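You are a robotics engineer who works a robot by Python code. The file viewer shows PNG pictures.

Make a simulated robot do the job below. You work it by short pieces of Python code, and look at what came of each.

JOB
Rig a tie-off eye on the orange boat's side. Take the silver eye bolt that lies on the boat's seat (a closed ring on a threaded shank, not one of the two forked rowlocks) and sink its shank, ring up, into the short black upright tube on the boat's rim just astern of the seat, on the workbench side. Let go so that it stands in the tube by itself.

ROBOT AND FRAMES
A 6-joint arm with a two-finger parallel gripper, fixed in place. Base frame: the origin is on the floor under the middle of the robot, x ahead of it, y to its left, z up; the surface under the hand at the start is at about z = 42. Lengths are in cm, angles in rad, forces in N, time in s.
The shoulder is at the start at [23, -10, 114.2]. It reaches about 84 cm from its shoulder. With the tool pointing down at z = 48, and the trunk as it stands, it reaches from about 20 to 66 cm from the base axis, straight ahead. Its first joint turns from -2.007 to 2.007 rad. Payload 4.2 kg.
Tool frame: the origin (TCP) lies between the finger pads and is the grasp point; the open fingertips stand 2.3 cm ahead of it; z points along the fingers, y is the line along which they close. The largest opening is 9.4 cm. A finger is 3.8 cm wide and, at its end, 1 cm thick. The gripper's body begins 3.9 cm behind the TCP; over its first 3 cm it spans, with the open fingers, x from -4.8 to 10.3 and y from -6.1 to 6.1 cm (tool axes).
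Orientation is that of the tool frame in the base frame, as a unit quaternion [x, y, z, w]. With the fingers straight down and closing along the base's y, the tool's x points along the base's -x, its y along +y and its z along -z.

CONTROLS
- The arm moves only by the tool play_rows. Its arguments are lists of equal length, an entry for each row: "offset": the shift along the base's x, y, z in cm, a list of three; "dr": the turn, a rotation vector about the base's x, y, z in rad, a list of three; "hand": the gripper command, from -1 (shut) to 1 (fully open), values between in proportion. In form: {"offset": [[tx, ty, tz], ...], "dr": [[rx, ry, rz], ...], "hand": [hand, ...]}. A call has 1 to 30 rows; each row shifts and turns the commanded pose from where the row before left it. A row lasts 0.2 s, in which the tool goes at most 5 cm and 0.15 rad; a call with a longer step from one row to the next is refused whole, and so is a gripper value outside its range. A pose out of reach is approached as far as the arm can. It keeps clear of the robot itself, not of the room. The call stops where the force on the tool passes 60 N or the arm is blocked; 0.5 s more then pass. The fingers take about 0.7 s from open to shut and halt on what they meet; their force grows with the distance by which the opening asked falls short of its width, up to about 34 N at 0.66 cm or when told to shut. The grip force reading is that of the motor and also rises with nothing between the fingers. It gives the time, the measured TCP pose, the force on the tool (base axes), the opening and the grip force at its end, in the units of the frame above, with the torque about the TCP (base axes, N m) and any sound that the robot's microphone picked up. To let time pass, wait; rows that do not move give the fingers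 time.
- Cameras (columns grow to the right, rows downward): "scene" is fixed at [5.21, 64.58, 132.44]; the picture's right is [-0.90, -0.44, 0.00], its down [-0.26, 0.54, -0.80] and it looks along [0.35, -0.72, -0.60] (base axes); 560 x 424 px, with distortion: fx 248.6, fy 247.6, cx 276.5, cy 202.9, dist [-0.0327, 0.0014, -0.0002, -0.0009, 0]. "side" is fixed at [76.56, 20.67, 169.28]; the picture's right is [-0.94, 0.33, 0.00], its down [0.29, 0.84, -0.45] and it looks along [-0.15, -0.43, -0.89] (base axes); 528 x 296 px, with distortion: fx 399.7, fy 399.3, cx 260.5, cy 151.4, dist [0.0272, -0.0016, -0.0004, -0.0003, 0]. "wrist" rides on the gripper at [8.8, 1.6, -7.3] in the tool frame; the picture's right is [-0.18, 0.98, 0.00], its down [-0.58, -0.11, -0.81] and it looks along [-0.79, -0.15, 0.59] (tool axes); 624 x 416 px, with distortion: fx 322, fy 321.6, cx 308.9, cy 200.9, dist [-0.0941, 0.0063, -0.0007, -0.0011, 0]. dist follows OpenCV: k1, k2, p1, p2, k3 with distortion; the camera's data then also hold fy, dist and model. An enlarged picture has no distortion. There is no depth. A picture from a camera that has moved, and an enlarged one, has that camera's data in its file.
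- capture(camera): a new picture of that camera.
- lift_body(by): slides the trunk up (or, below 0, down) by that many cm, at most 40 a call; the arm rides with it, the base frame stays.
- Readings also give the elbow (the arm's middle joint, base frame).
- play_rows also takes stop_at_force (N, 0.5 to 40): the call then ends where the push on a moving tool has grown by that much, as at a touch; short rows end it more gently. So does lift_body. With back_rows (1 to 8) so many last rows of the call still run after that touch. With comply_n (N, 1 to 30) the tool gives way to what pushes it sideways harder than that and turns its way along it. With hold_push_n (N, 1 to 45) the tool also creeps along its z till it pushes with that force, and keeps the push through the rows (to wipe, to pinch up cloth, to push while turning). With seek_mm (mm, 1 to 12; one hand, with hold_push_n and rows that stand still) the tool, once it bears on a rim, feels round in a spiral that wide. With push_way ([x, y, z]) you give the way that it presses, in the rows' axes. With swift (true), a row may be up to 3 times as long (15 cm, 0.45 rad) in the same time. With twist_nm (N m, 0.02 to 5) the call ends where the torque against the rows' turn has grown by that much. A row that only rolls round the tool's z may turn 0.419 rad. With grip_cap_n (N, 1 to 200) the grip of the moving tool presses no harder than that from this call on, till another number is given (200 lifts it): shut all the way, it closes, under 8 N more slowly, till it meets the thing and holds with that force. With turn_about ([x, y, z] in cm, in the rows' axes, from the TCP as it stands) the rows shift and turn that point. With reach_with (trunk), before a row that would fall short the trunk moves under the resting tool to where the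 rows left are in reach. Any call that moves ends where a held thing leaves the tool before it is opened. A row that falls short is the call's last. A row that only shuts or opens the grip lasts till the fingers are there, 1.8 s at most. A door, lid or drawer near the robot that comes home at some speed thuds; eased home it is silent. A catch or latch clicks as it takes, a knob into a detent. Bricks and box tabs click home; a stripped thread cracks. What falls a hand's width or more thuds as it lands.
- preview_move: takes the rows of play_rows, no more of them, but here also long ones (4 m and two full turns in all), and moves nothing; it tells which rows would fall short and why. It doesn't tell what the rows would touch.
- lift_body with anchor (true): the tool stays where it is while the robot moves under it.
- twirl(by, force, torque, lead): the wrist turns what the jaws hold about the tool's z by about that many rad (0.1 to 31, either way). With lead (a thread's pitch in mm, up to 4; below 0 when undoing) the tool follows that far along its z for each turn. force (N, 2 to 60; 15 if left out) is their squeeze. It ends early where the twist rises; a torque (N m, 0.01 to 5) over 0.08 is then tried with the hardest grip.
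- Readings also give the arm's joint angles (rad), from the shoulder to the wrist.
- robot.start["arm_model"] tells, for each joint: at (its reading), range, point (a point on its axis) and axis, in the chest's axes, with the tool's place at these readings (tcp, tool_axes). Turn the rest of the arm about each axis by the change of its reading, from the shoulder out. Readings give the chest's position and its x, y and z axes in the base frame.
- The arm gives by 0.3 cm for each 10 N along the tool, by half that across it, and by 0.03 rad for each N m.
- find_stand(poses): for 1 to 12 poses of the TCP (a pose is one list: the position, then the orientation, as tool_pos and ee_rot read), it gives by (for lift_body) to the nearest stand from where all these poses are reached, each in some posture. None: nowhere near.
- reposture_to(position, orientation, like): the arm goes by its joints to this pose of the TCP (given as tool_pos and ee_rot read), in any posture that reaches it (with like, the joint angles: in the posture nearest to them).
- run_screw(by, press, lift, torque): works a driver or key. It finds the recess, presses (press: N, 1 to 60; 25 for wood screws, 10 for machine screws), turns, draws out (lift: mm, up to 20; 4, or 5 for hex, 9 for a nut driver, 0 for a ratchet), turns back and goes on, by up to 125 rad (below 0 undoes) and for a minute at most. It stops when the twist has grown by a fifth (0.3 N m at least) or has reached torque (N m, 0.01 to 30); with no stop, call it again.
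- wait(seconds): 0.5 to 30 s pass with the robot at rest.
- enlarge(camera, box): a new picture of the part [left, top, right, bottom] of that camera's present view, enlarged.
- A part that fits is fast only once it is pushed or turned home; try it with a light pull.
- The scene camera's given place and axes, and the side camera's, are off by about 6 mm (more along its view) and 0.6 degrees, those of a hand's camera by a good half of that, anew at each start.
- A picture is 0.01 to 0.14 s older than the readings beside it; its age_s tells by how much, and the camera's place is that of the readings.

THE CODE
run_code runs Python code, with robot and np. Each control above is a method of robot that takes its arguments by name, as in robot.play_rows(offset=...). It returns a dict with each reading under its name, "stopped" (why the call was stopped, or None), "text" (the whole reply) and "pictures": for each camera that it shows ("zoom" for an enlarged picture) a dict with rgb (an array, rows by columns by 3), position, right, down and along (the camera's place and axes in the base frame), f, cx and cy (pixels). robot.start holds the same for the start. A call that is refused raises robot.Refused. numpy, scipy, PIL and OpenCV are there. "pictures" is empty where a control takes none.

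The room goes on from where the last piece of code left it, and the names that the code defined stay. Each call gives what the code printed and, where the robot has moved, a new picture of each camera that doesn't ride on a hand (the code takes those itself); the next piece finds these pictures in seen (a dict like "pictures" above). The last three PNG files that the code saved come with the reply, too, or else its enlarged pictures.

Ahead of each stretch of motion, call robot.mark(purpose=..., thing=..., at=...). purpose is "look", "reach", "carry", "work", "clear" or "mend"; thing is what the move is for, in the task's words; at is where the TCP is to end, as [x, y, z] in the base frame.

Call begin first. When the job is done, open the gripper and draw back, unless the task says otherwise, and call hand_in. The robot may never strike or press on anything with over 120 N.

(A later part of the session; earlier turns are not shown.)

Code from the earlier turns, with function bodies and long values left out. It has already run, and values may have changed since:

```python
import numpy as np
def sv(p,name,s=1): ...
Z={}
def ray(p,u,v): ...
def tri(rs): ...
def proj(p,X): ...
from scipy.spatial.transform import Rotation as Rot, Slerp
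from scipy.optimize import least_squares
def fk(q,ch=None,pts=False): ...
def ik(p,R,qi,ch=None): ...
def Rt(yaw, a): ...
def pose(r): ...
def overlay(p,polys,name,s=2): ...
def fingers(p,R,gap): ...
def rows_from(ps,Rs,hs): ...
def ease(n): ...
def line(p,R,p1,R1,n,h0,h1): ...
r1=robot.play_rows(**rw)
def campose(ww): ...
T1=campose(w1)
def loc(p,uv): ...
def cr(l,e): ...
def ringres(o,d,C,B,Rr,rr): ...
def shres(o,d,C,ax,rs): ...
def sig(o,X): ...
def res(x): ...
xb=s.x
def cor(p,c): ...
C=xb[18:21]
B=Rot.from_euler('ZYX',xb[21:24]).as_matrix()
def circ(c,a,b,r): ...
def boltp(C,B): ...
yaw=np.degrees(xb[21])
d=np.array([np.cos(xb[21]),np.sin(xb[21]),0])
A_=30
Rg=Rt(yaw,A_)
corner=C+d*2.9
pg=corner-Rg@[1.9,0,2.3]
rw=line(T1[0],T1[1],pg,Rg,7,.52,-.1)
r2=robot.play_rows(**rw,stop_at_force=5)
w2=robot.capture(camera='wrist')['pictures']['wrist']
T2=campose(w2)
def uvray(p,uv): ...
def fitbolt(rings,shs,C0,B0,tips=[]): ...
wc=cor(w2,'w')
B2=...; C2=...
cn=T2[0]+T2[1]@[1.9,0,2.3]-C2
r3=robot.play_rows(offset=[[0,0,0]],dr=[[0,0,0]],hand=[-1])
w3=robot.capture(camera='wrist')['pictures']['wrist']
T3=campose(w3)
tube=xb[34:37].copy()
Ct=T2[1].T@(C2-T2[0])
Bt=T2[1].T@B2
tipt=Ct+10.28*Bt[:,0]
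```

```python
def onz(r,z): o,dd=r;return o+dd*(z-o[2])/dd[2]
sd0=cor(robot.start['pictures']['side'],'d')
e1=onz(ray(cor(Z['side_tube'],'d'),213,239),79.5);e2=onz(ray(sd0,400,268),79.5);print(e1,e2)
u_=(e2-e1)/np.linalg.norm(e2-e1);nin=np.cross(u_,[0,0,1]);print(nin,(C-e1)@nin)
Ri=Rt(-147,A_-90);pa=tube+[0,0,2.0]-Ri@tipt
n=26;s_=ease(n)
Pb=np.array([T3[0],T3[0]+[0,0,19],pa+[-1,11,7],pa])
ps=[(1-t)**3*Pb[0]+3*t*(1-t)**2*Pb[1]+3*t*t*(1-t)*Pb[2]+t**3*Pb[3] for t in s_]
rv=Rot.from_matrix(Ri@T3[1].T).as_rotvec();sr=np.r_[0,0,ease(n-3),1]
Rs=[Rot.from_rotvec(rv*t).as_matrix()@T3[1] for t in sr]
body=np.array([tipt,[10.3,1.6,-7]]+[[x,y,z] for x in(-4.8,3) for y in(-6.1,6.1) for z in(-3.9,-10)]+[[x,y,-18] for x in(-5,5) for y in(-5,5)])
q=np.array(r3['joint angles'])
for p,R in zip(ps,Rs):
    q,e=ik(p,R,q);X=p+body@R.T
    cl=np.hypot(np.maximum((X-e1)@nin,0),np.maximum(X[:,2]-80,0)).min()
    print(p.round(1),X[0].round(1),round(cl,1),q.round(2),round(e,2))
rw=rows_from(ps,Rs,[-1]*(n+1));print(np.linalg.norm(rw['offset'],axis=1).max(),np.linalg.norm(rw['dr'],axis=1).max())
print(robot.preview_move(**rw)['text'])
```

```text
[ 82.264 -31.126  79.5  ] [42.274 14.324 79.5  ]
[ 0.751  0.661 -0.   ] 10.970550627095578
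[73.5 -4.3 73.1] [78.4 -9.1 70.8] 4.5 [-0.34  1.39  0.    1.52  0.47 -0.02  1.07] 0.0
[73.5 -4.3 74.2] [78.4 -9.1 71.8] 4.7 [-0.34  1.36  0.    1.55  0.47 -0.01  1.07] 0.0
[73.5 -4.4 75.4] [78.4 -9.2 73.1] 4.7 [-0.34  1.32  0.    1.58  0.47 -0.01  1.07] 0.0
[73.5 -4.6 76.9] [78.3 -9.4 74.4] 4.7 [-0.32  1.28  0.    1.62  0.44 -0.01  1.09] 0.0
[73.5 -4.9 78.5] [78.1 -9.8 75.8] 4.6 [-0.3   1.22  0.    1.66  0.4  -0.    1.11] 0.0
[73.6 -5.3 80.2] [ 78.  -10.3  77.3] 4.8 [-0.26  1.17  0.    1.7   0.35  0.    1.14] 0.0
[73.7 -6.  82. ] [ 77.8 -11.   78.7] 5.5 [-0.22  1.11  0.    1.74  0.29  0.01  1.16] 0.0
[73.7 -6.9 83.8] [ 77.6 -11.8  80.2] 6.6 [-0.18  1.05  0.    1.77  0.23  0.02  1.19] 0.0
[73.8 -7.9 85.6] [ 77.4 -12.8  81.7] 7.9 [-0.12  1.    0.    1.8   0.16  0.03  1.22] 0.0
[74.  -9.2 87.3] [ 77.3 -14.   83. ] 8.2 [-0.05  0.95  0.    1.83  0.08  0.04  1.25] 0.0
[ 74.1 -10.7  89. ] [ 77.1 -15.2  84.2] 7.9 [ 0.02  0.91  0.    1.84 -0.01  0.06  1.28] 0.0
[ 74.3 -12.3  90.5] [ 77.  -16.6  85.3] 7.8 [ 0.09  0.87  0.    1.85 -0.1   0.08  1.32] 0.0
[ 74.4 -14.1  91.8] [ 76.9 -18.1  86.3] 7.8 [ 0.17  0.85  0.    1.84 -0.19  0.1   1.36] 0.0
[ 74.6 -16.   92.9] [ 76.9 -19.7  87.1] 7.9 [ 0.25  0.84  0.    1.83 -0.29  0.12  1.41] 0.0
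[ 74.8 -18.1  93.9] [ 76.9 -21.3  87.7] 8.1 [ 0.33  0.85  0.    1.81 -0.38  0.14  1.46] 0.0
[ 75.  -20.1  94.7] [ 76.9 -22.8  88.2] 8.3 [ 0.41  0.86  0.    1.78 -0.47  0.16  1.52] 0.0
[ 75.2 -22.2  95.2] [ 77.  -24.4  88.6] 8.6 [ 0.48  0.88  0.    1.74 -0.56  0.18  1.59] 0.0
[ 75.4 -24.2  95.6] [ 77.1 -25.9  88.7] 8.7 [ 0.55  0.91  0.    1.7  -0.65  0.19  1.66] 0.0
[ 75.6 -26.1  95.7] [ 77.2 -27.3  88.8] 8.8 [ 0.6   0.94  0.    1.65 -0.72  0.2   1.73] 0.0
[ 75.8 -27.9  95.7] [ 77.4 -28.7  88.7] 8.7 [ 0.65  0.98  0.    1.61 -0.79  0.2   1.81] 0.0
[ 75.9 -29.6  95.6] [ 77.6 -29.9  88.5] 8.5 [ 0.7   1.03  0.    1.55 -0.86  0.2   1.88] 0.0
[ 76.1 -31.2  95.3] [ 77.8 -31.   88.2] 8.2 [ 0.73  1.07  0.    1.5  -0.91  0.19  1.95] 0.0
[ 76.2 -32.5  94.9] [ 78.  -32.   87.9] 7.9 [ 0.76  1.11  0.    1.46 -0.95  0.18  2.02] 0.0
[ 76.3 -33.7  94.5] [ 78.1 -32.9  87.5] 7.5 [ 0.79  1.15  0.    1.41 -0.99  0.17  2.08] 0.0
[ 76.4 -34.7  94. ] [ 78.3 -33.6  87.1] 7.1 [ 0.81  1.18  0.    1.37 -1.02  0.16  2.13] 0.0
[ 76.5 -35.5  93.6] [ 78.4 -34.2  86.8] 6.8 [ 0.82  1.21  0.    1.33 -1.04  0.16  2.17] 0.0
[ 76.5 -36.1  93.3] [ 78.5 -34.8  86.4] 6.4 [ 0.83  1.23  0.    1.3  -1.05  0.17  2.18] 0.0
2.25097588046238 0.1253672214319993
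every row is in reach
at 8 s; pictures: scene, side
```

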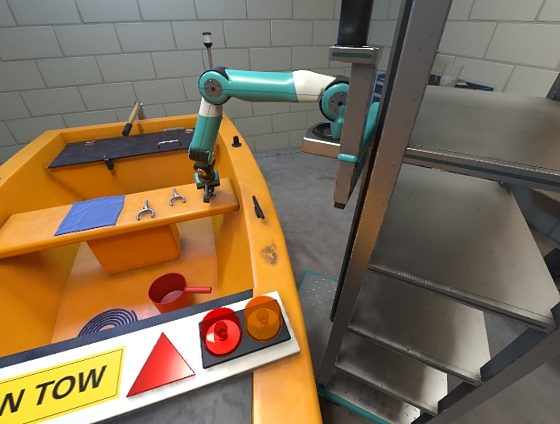

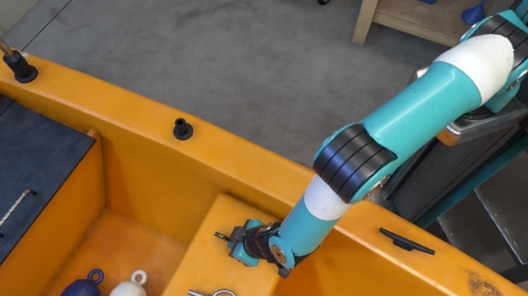

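```python
robot.mark(purpose='carry',thing='silver eye bolt',at=pa.tolist())
r4=robot.play_rows(**rw);print(r4['text'],r4['stopped'])
w4=robot.capture(camera='wrist')['pictures']['wrist'];T4=campose(w4);print(T4[0],fk(r4['joint angles'])[0],pa,Rot.from_matrix(T4[1]@Ri.T).as_rotvec())
ex,ey,ez=np.eye(3)
def tubep(t): return [circ(t,ex,ey,.8),circ(t,ex,ey,1.44)]
def held(T): return boltp(T[0]+T[1]@Ct,T[1]@Bt)
overlay(cor(w4,'w'),held(T4)+tubep(tube),'a.png')
Z['sc4']=robot.enlarge(camera='scene',box=[200,100,272,154])['pictures']['zoom'];overlay(cor(Z['sc4'],'c'),held(T4)+tubep(tube),'b.png')
Z['sd4']=robot.enlarge(camera='side',box=[120,80,232,143])['pictures']['zoom'];overlay(cor(Z['sd4'],'d'),held(T4)+tubep(tube),'c.png')
```

```text
t: 13.2
tool_pos: [76.52, -35.86, 93.28]
ee_rot: [0.83, 0.249, 0.478, -0.143]
force: [0.2, -0.4, -1.3]
torque: [-0.01, 0.02, -0.01]
finger_gap: 1.66
grasp_force: 33.7
joint angles: [0.826, 1.232, 0.0, 1.299, -1.047, 0.171, 2.178]
elbow: [46.11, -35.15, 122.22]
joints allow a turn about the tool's z of: [0.698, -5.061]
trunk travel left (down, up): [-73.7, 25.3]
chest position: [23.13, -0.04, 114.18]
chest axes: [[1.0, 0.0, -0.0002], [0.0, 1.0, 0.0002], [0.0002, -0.0002, 1.0]] None
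[ 76.538 -36.097  93.284] [ 76.561 -36.014  93.286] [ 76.51  -36.065  93.259] [-0.002  0.001  0.007]
at 13 s; pictures: scene, side, a.png, b.png, c.png
```

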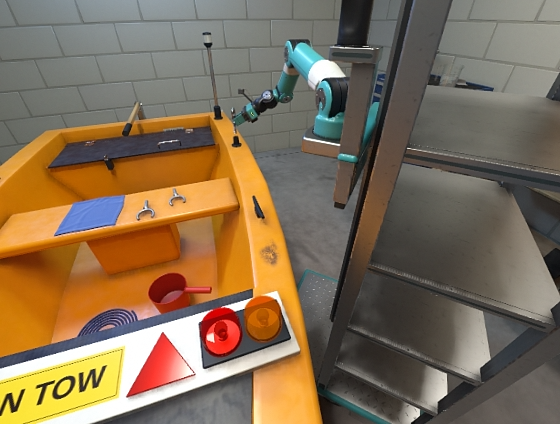

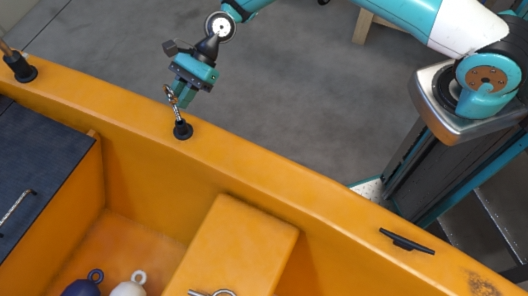

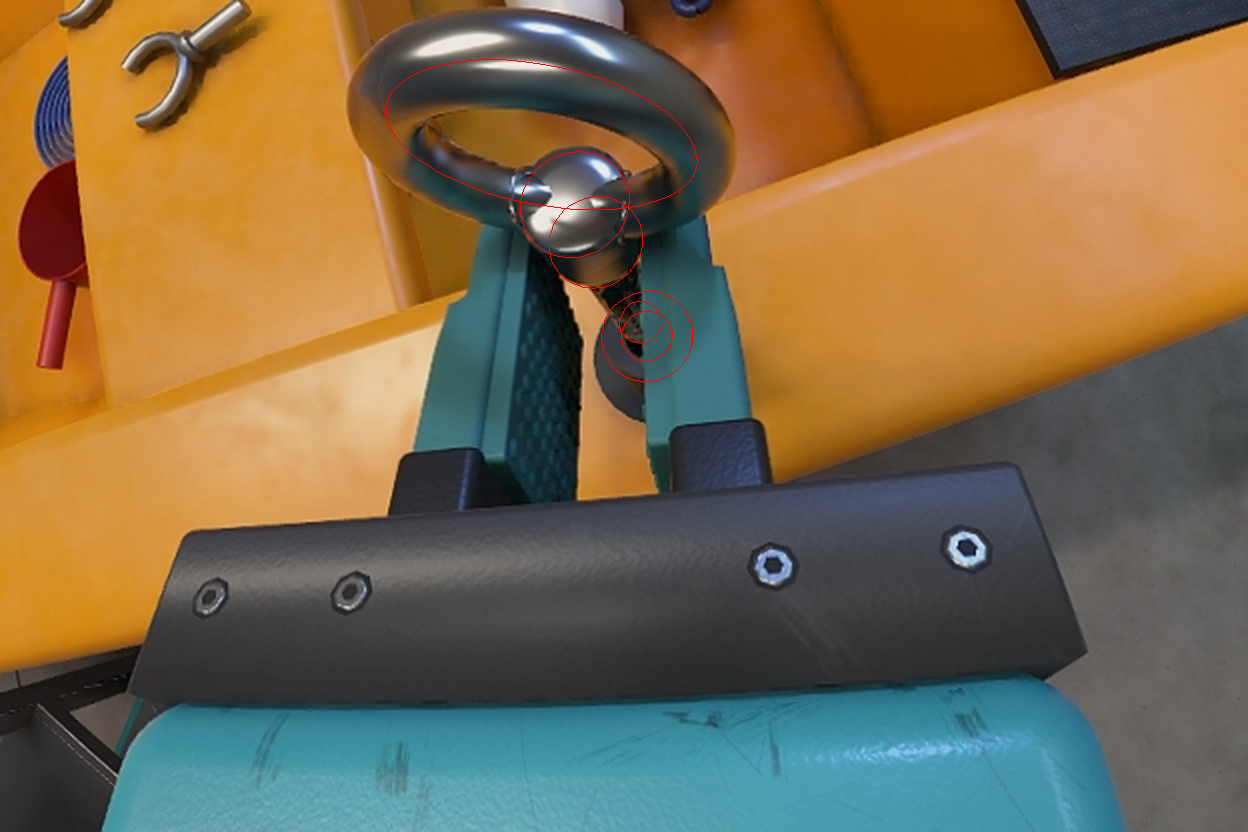

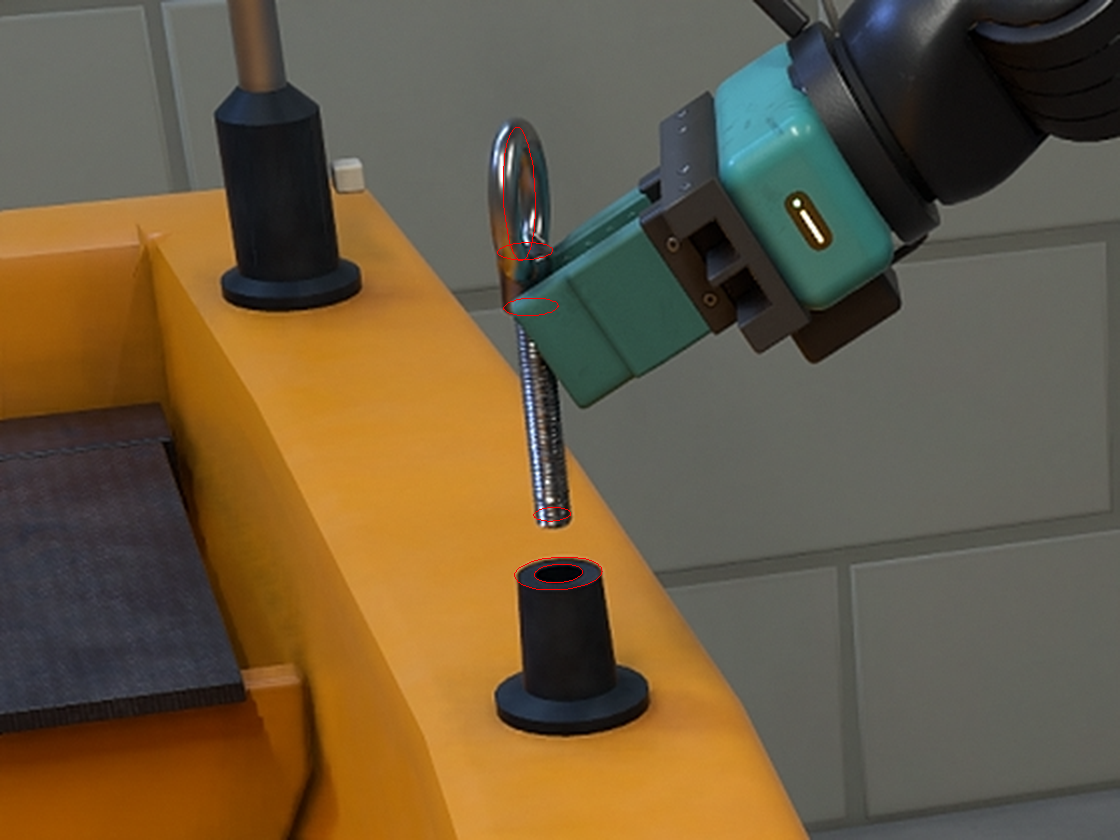

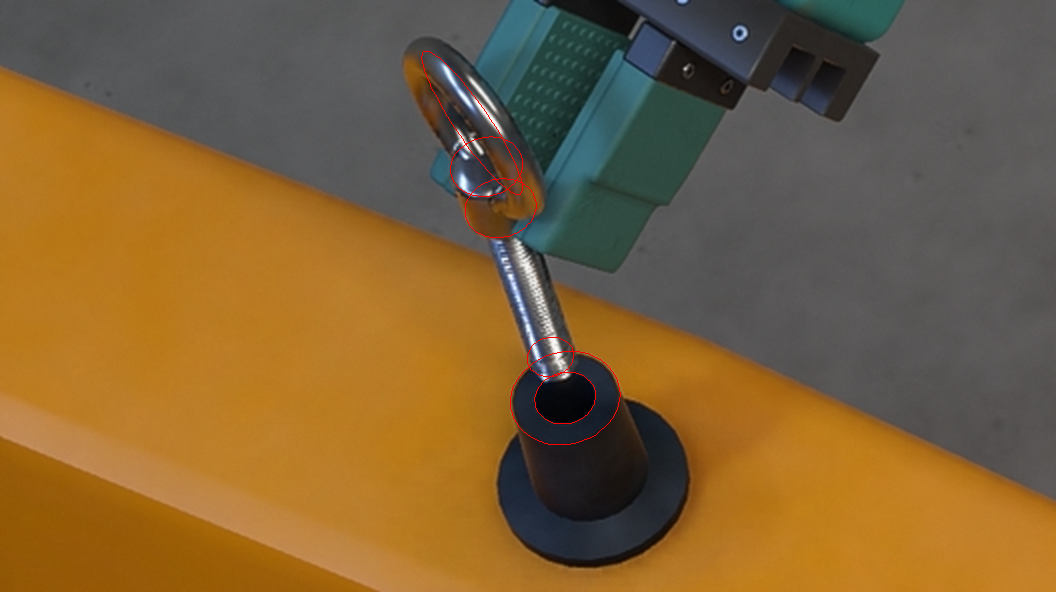

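```python
Z['w4']=robot.enlarge(camera='wrist',box=[270,130,375,200])['pictures']['zoom']
zz=cor(Z['w4'],'w');zz['rgb']=255*(zz['rgb']/255.)**.6;overlay(zz,held(T4)+tubep(tube),'a.png')
ax_=[[tube-ez*4.5,tube+ez*12]]
Z['sc4b']=robot.enlarge(camera='scene',box=[212,114,260,150])['pictures']['zoom'];overlay(cor(Z['sc4b'],'c'),ax_,'b.png')
Z['sd4b']=robot.enlarge(camera='side',box=[145,100,217,141])['pictures']['zoom'];overlay(cor(Z['sd4b'],'d'),ax_,'c.png')
```

```text
at 13 s; pictures: a.png, b.png, c.png
```

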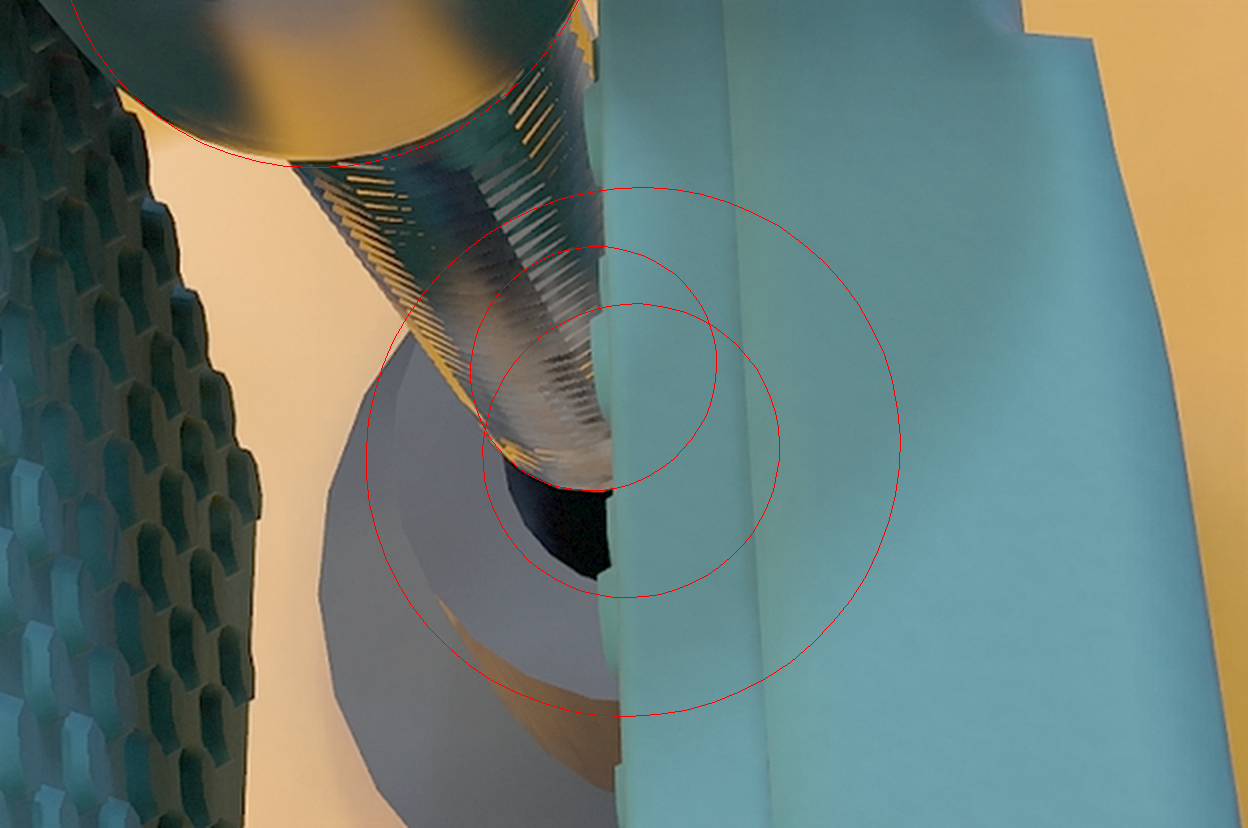

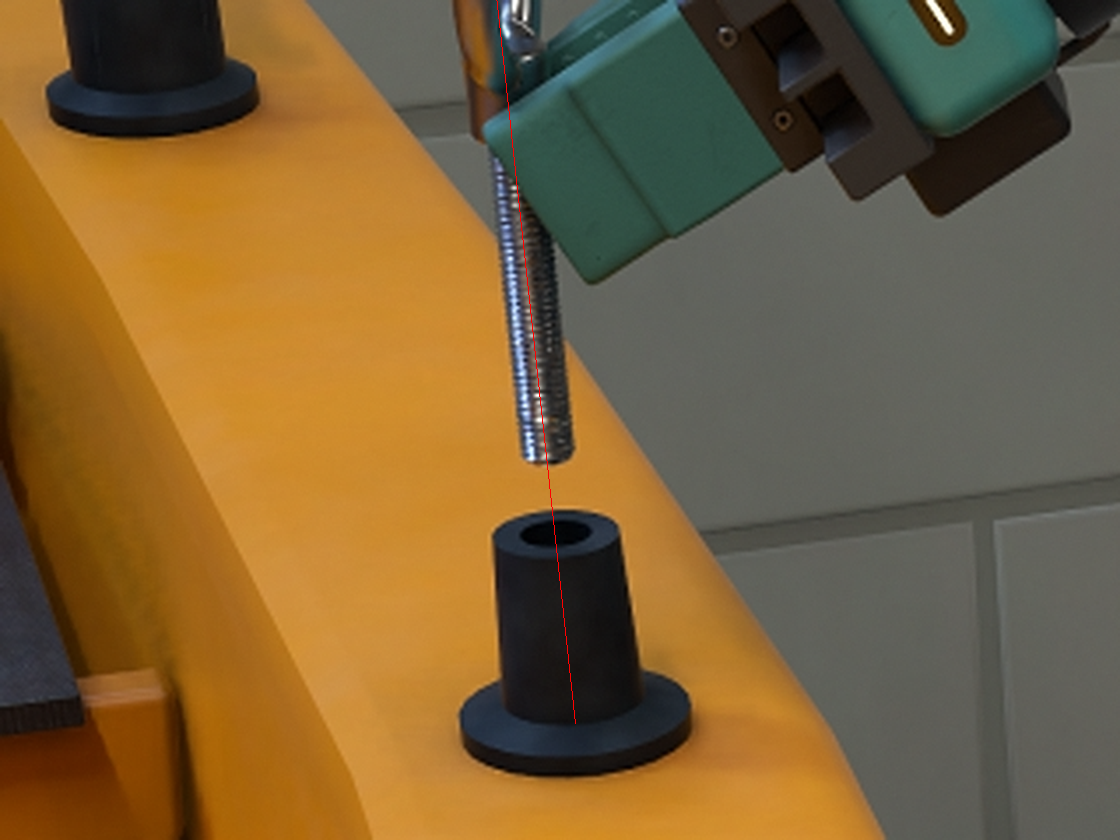

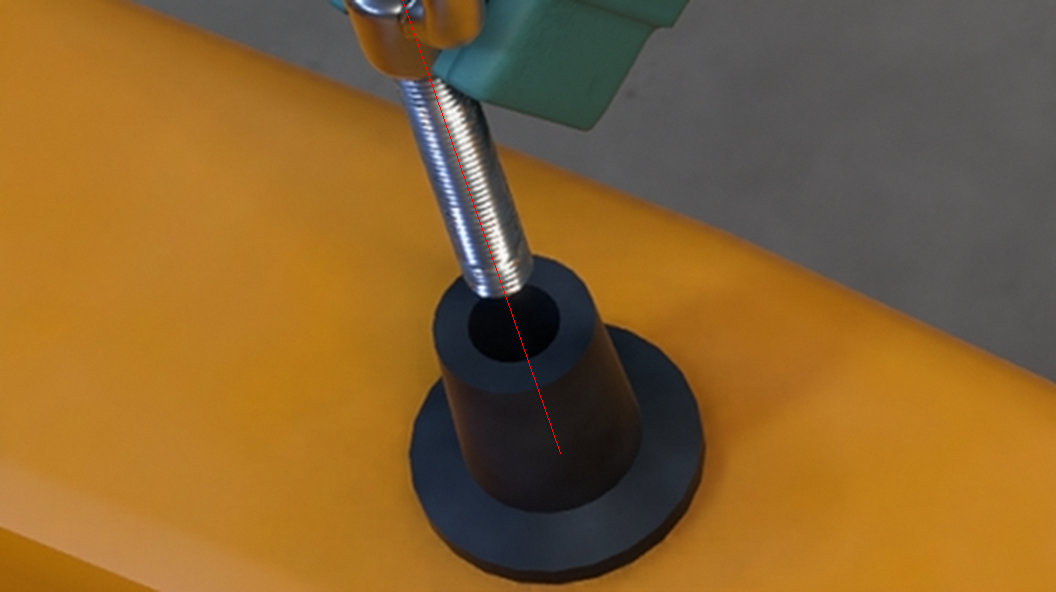

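```python
sh=T4[1][:,1]*.09;sh[2]=0
off=[(sh*.6+[0,0,-.5]).tolist(),(sh*.4+[0,0,-.5]).tolist()]+[[0,0,-.48]]*10
robot.mark(purpose='carry',thing='silver eye bolt into the black tube',at=(T4[0]+np.sum(off,0)).tolist())
r5=robot.play_rows(offset=off,dr=[[0,0,0]]*12,hand=[-1]*12,stop_at_force=4);print(r5['text'],r5['stopped'])
w5=robot.capture(camera='wrist')['pictures']['wrist'];T5=campose(w5);print(T5[0])
overlay(cor(w5,'w'),held(T5),'a.png')
Z['sc5']=robot.enlarge(camera='scene',box=[200,100,272,154])['pictures']['zoom'];sv(Z['sc5'],'b.png',2)
Z['sd5']=robot.enlarge(camera='side',box=[120,80,232,143])['pictures']['zoom'];sv(Z['sd5'],'c.png',2)
```

```text
t: 16.0
tool_pos: [76.61, -36.07, 87.53]
ee_rot: [0.83, 0.249, 0.478, -0.143]
force: [0.1, -0.1, -2.1]
torque: [-0.01, 0.0, -0.04]
finger_gap: 1.66
grasp_force: 33.9
joint angles: [0.824, 1.381, 0.0, 1.185, -1.042, 0.154, 2.149]
elbow: [46.55, -35.39, 117.49]
joints allow a turn about the tool's z of: [0.698, -5.061]
trunk travel left (down, up): [-73.7, 25.3]
chest position: [23.13, -0.04, 114.18]
chest axes: [[1.0, 0.0, -0.0002], [0.0, 1.0, 0.0002], [0.0002, -0.0002, 1.0]] None
[ 76.536 -36.05   87.458]
at 16 s; pictures: scene, side, a.png, b.png, c.png
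```

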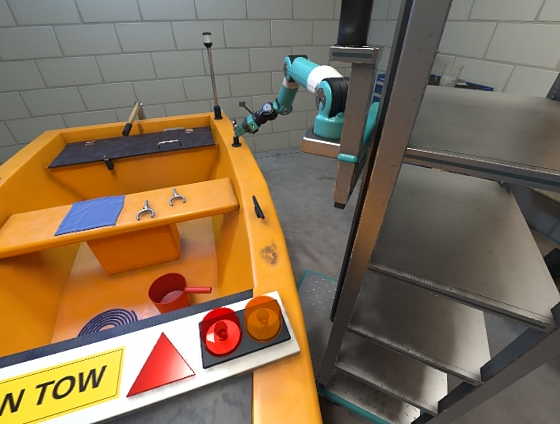

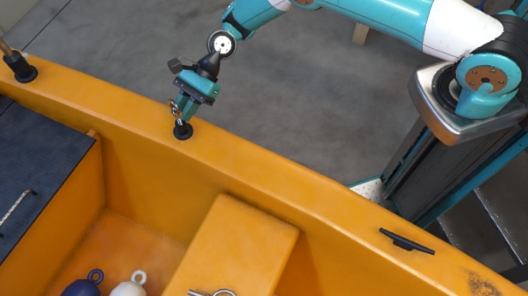

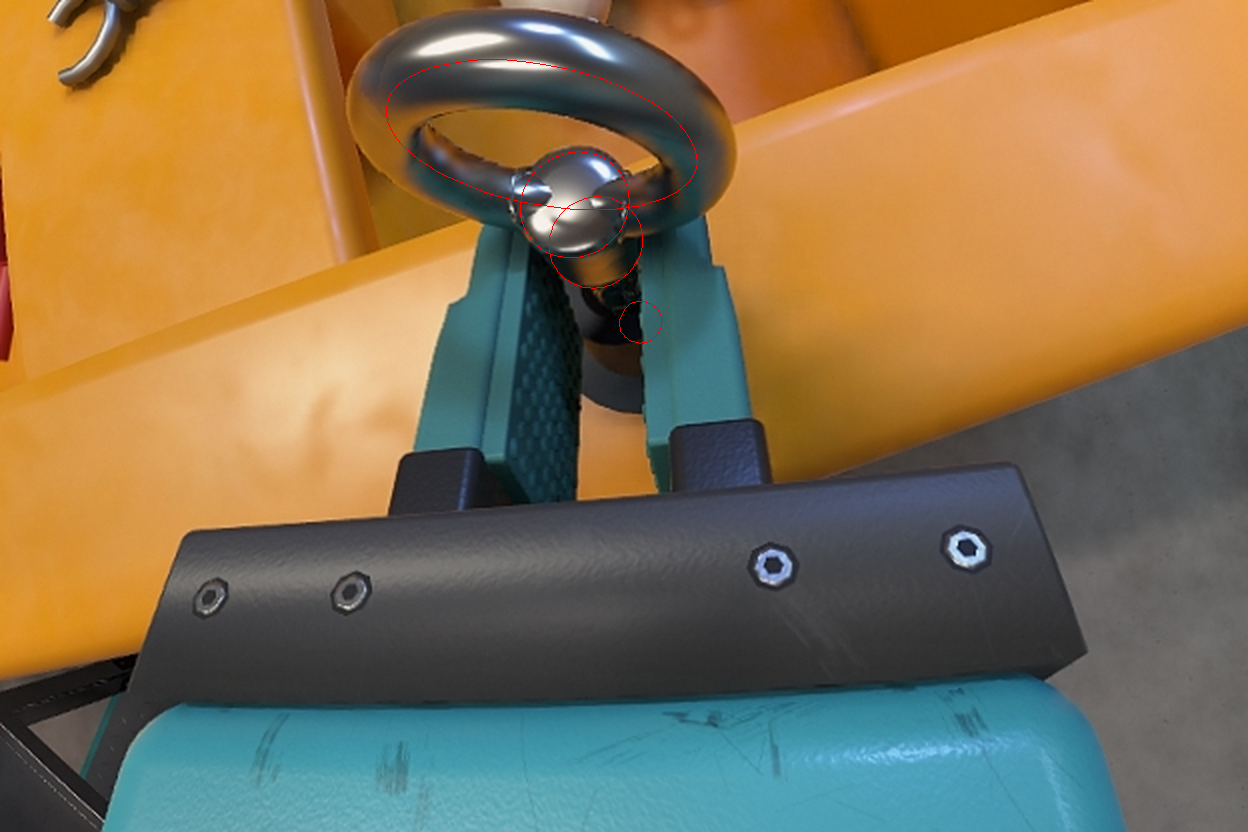

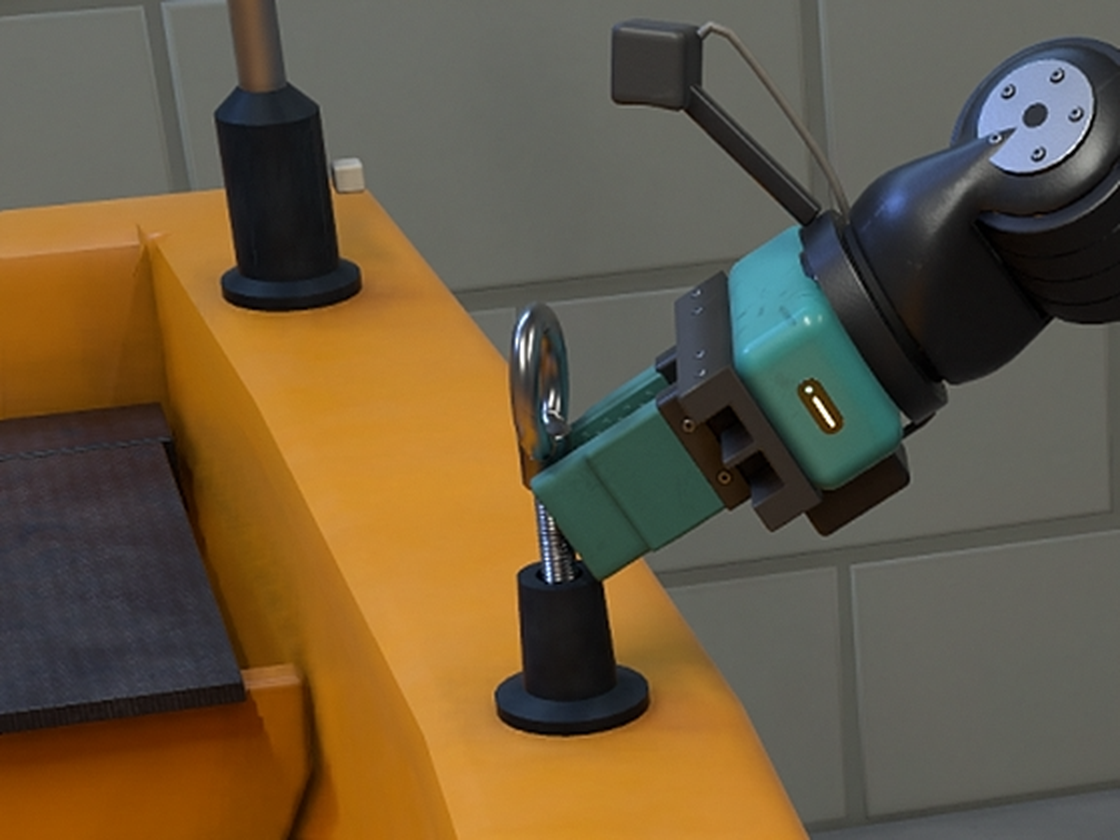

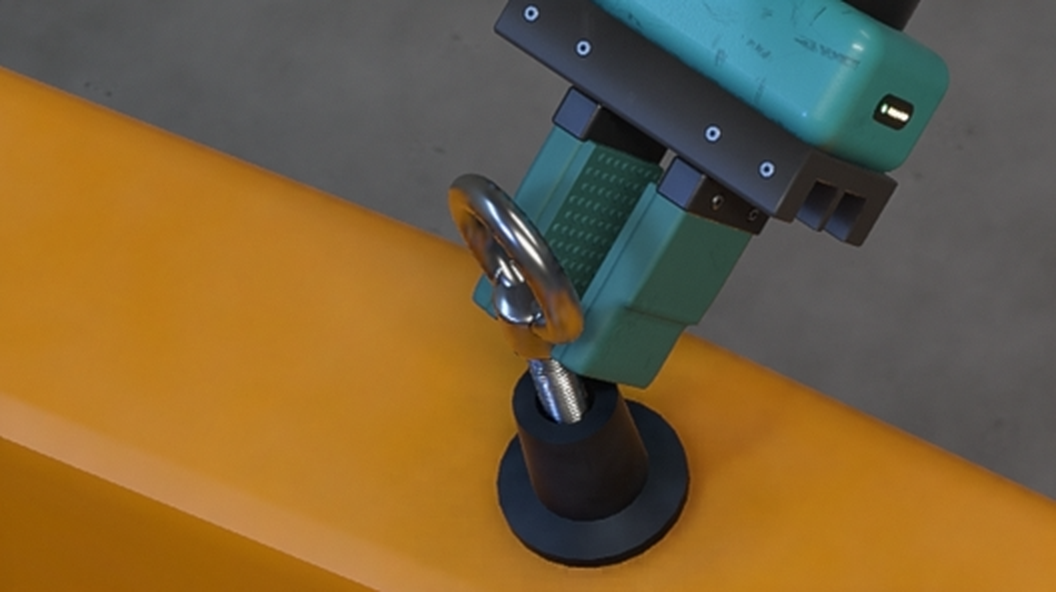

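```python
back=-T5[1][:,2]*11+[0,0,4]
robot.mark(purpose='clear',thing='silver eye bolt',at=(T5[0]+back).tolist())
hs=[-.55,-.35,-.15,.1,.45]
r6=robot.play_rows(offset=[[0,0,0]]*5,dr=[[0,0,0]]*5,hand=hs);print(r6['text'],r6['stopped'])
w6=robot.capture(camera='wrist')['pictures']['wrist'];sv(w6,'a.png',2)
Z['sc6']=robot.enlarge(camera='scene',box=[200,100,272,154])['pictures']['zoom'];sv(Z['sc6'],'b.png',2)
Z['sd6']=robot.enlarge(camera='side',box=[120,80,232,143])['pictures']['zoom'];sv(Z['sd6'],'c.png',2)
```

```text
t: 18.2
tool_pos: [76.56, -36.1, 87.48]
ee_rot: [0.831, 0.247, 0.478, -0.145]
force: [1.0, -0.8, 0.1]
mean force: [0.01, 0.07, -0.13]
torque: [-0.01, 0.0, 0.03]
finger_gap: 6.76
grasp_force: 0.2
joint angles: [0.826, 1.379, 0.0, 1.182, -1.045, 0.161, 2.157]
elbow: [46.8, -35.6, 117.34]
joints allow a turn about the tool's z of: [0.698, -5.061]
trunk travel left (down, up): [-73.7, 25.3]
chest position: [23.11, -0.03, 114.19]
chest axes: [[1.0, 0.0, 0.0], [0.0, 1.0, 0.0001], [0.0, -0.0001, 1.0]] None
at 18 s; pictures: scene, side, a.png, b.png, c.png
```

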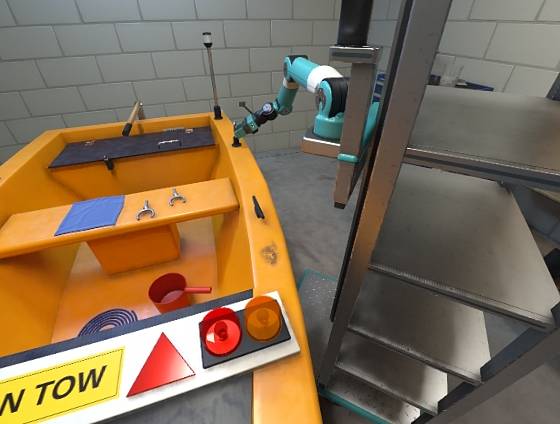

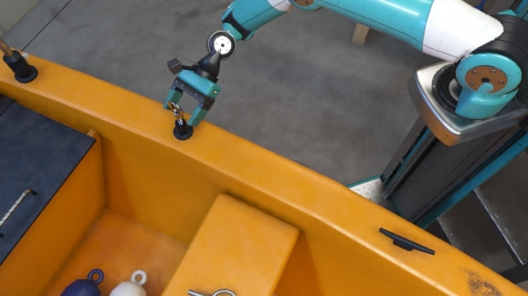

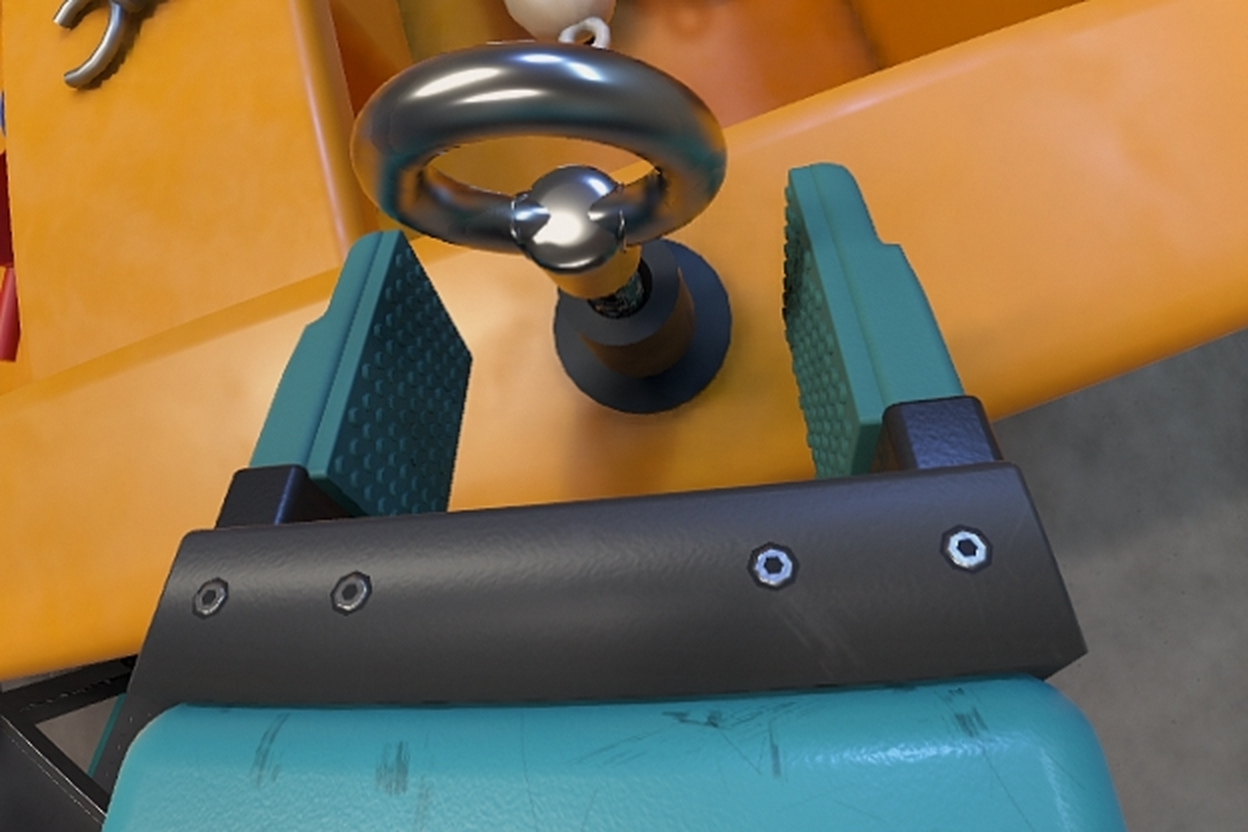

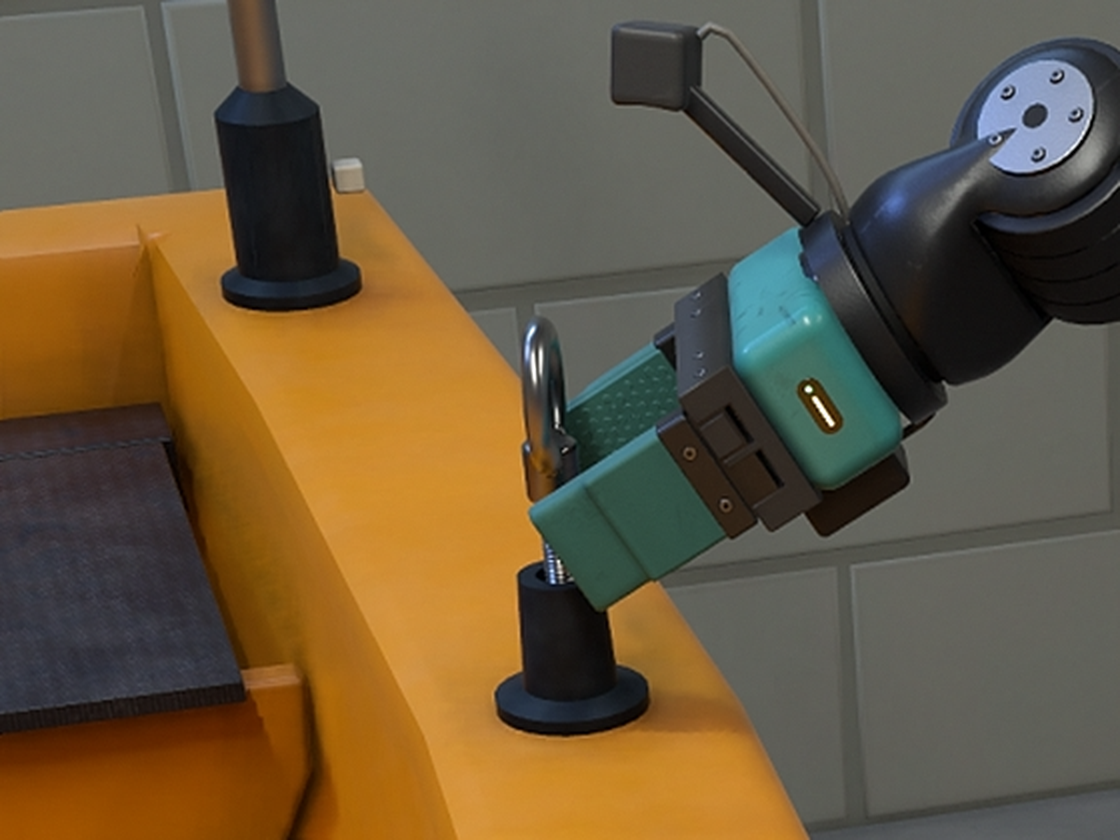

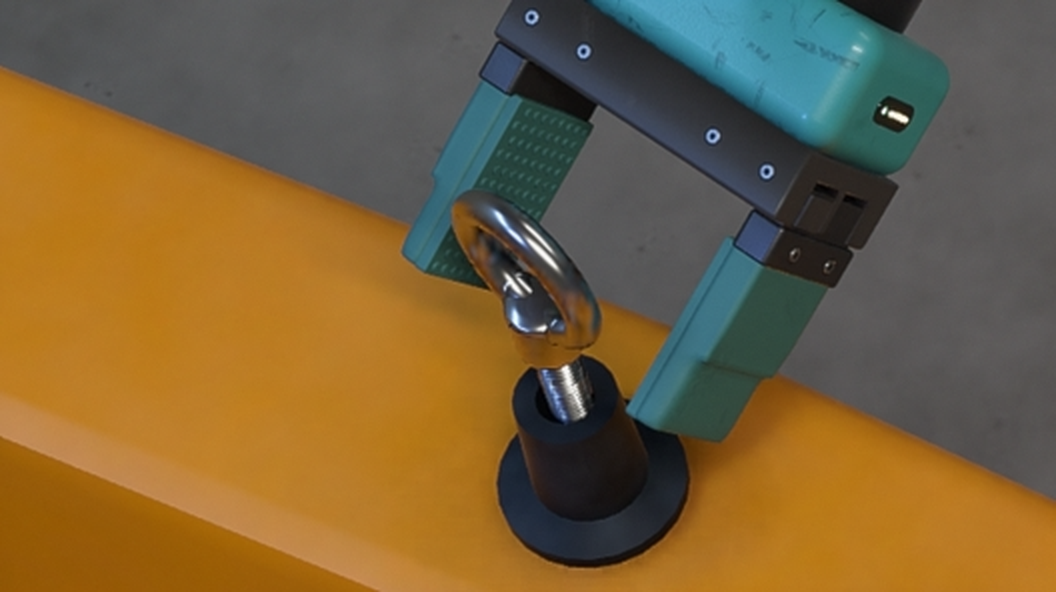

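```python
T6=campose(w6)
r7=robot.play_rows(**line(T6[0],T6[1],T6[0]+back,T6[1],6,.45,1));print(r7['text'],r7['stopped'])
Z['sc7']=robot.enlarge(camera='scene',box=[200,100,272,154])['pictures']['zoom'];sv(Z['sc7'],'b.png',2)
Z['sd7']=robot.enlarge(camera='side',box=[120,80,232,143])['pictures']['zoom'];sv(Z['sd7'],'c.png',2)
```

```text
t: 19.9
tool_pos: [68.55, -41.35, 97.12]
ee_rot: [0.83, 0.245, 0.479, -0.143]
force: [0.6, -0.1, -0.4]
torque: [0.01, 0.0, 0.02]
finger_gap: 9.39
grasp_force: 0.1
joint angles: [1.014, 1.122, 0.0, 1.429, -1.133, 0.298, 2.093]
elbow: [40.51, -38.02, 126.13]
joints allow a turn about the tool's z of: [0.873, -5.061]
trunk travel left (down, up): [-73.7, 25.3]
chest position: [23.12, -0.03, 114.18]
chest axes: [[1.0, 0.0001, -0.0001], [-0.0001, 1.0, 0.0002], [0.0001, -0.0002, 1.0]] None
at 20 s; pictures: scene, side, b.png, c.png
```

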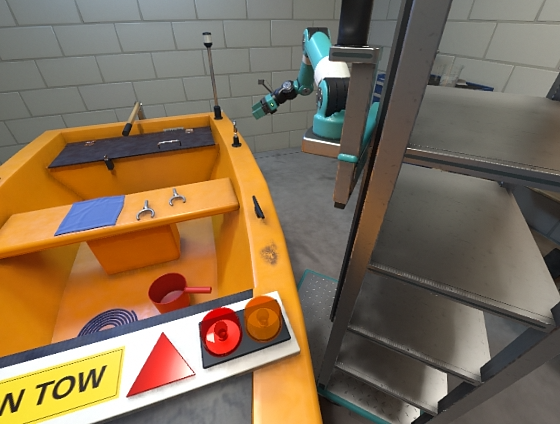

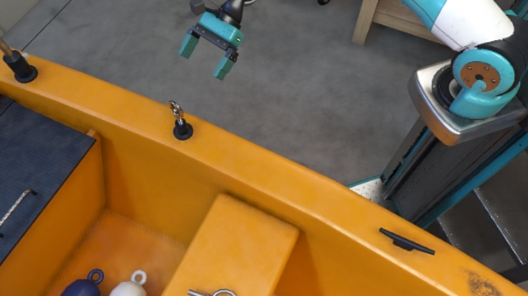

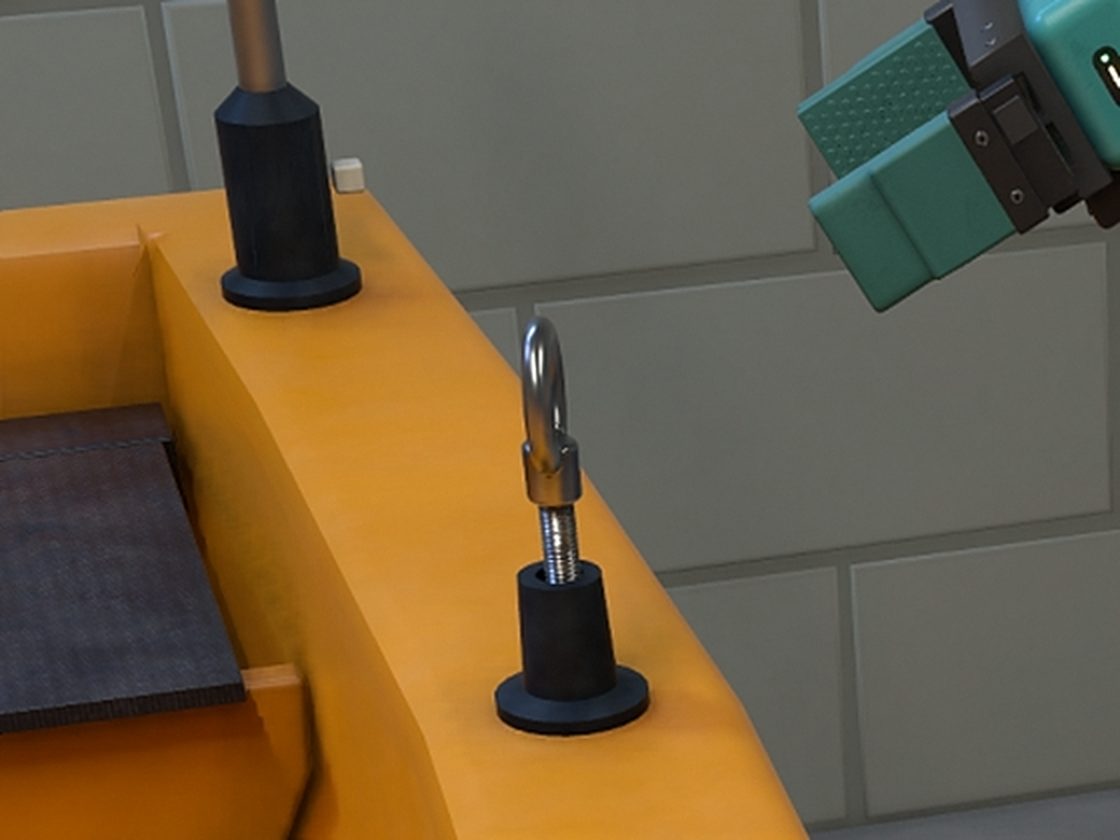

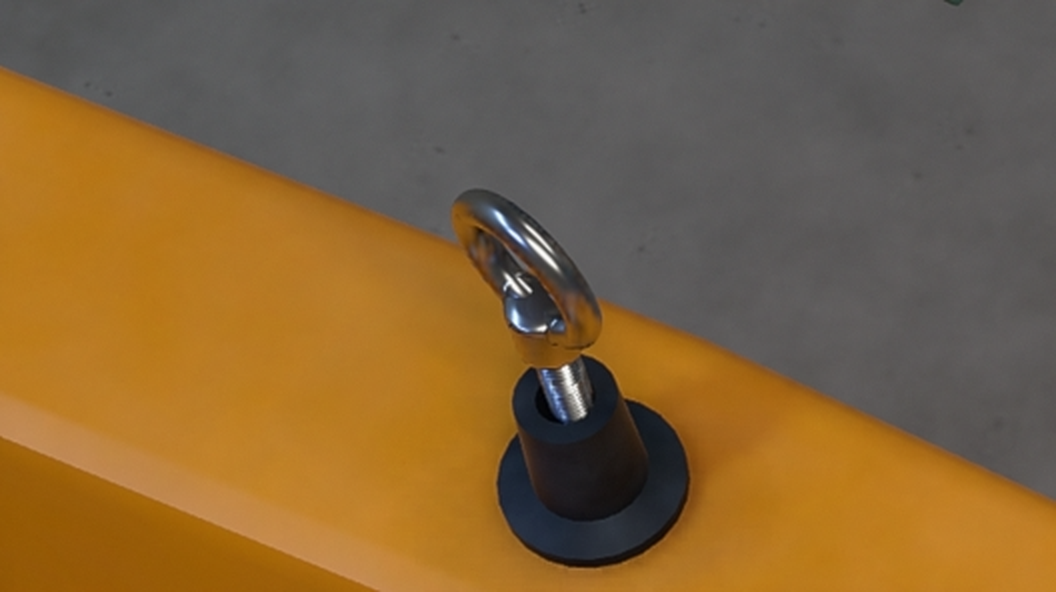

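Request:
hand_in()

```text
Handed in.
```

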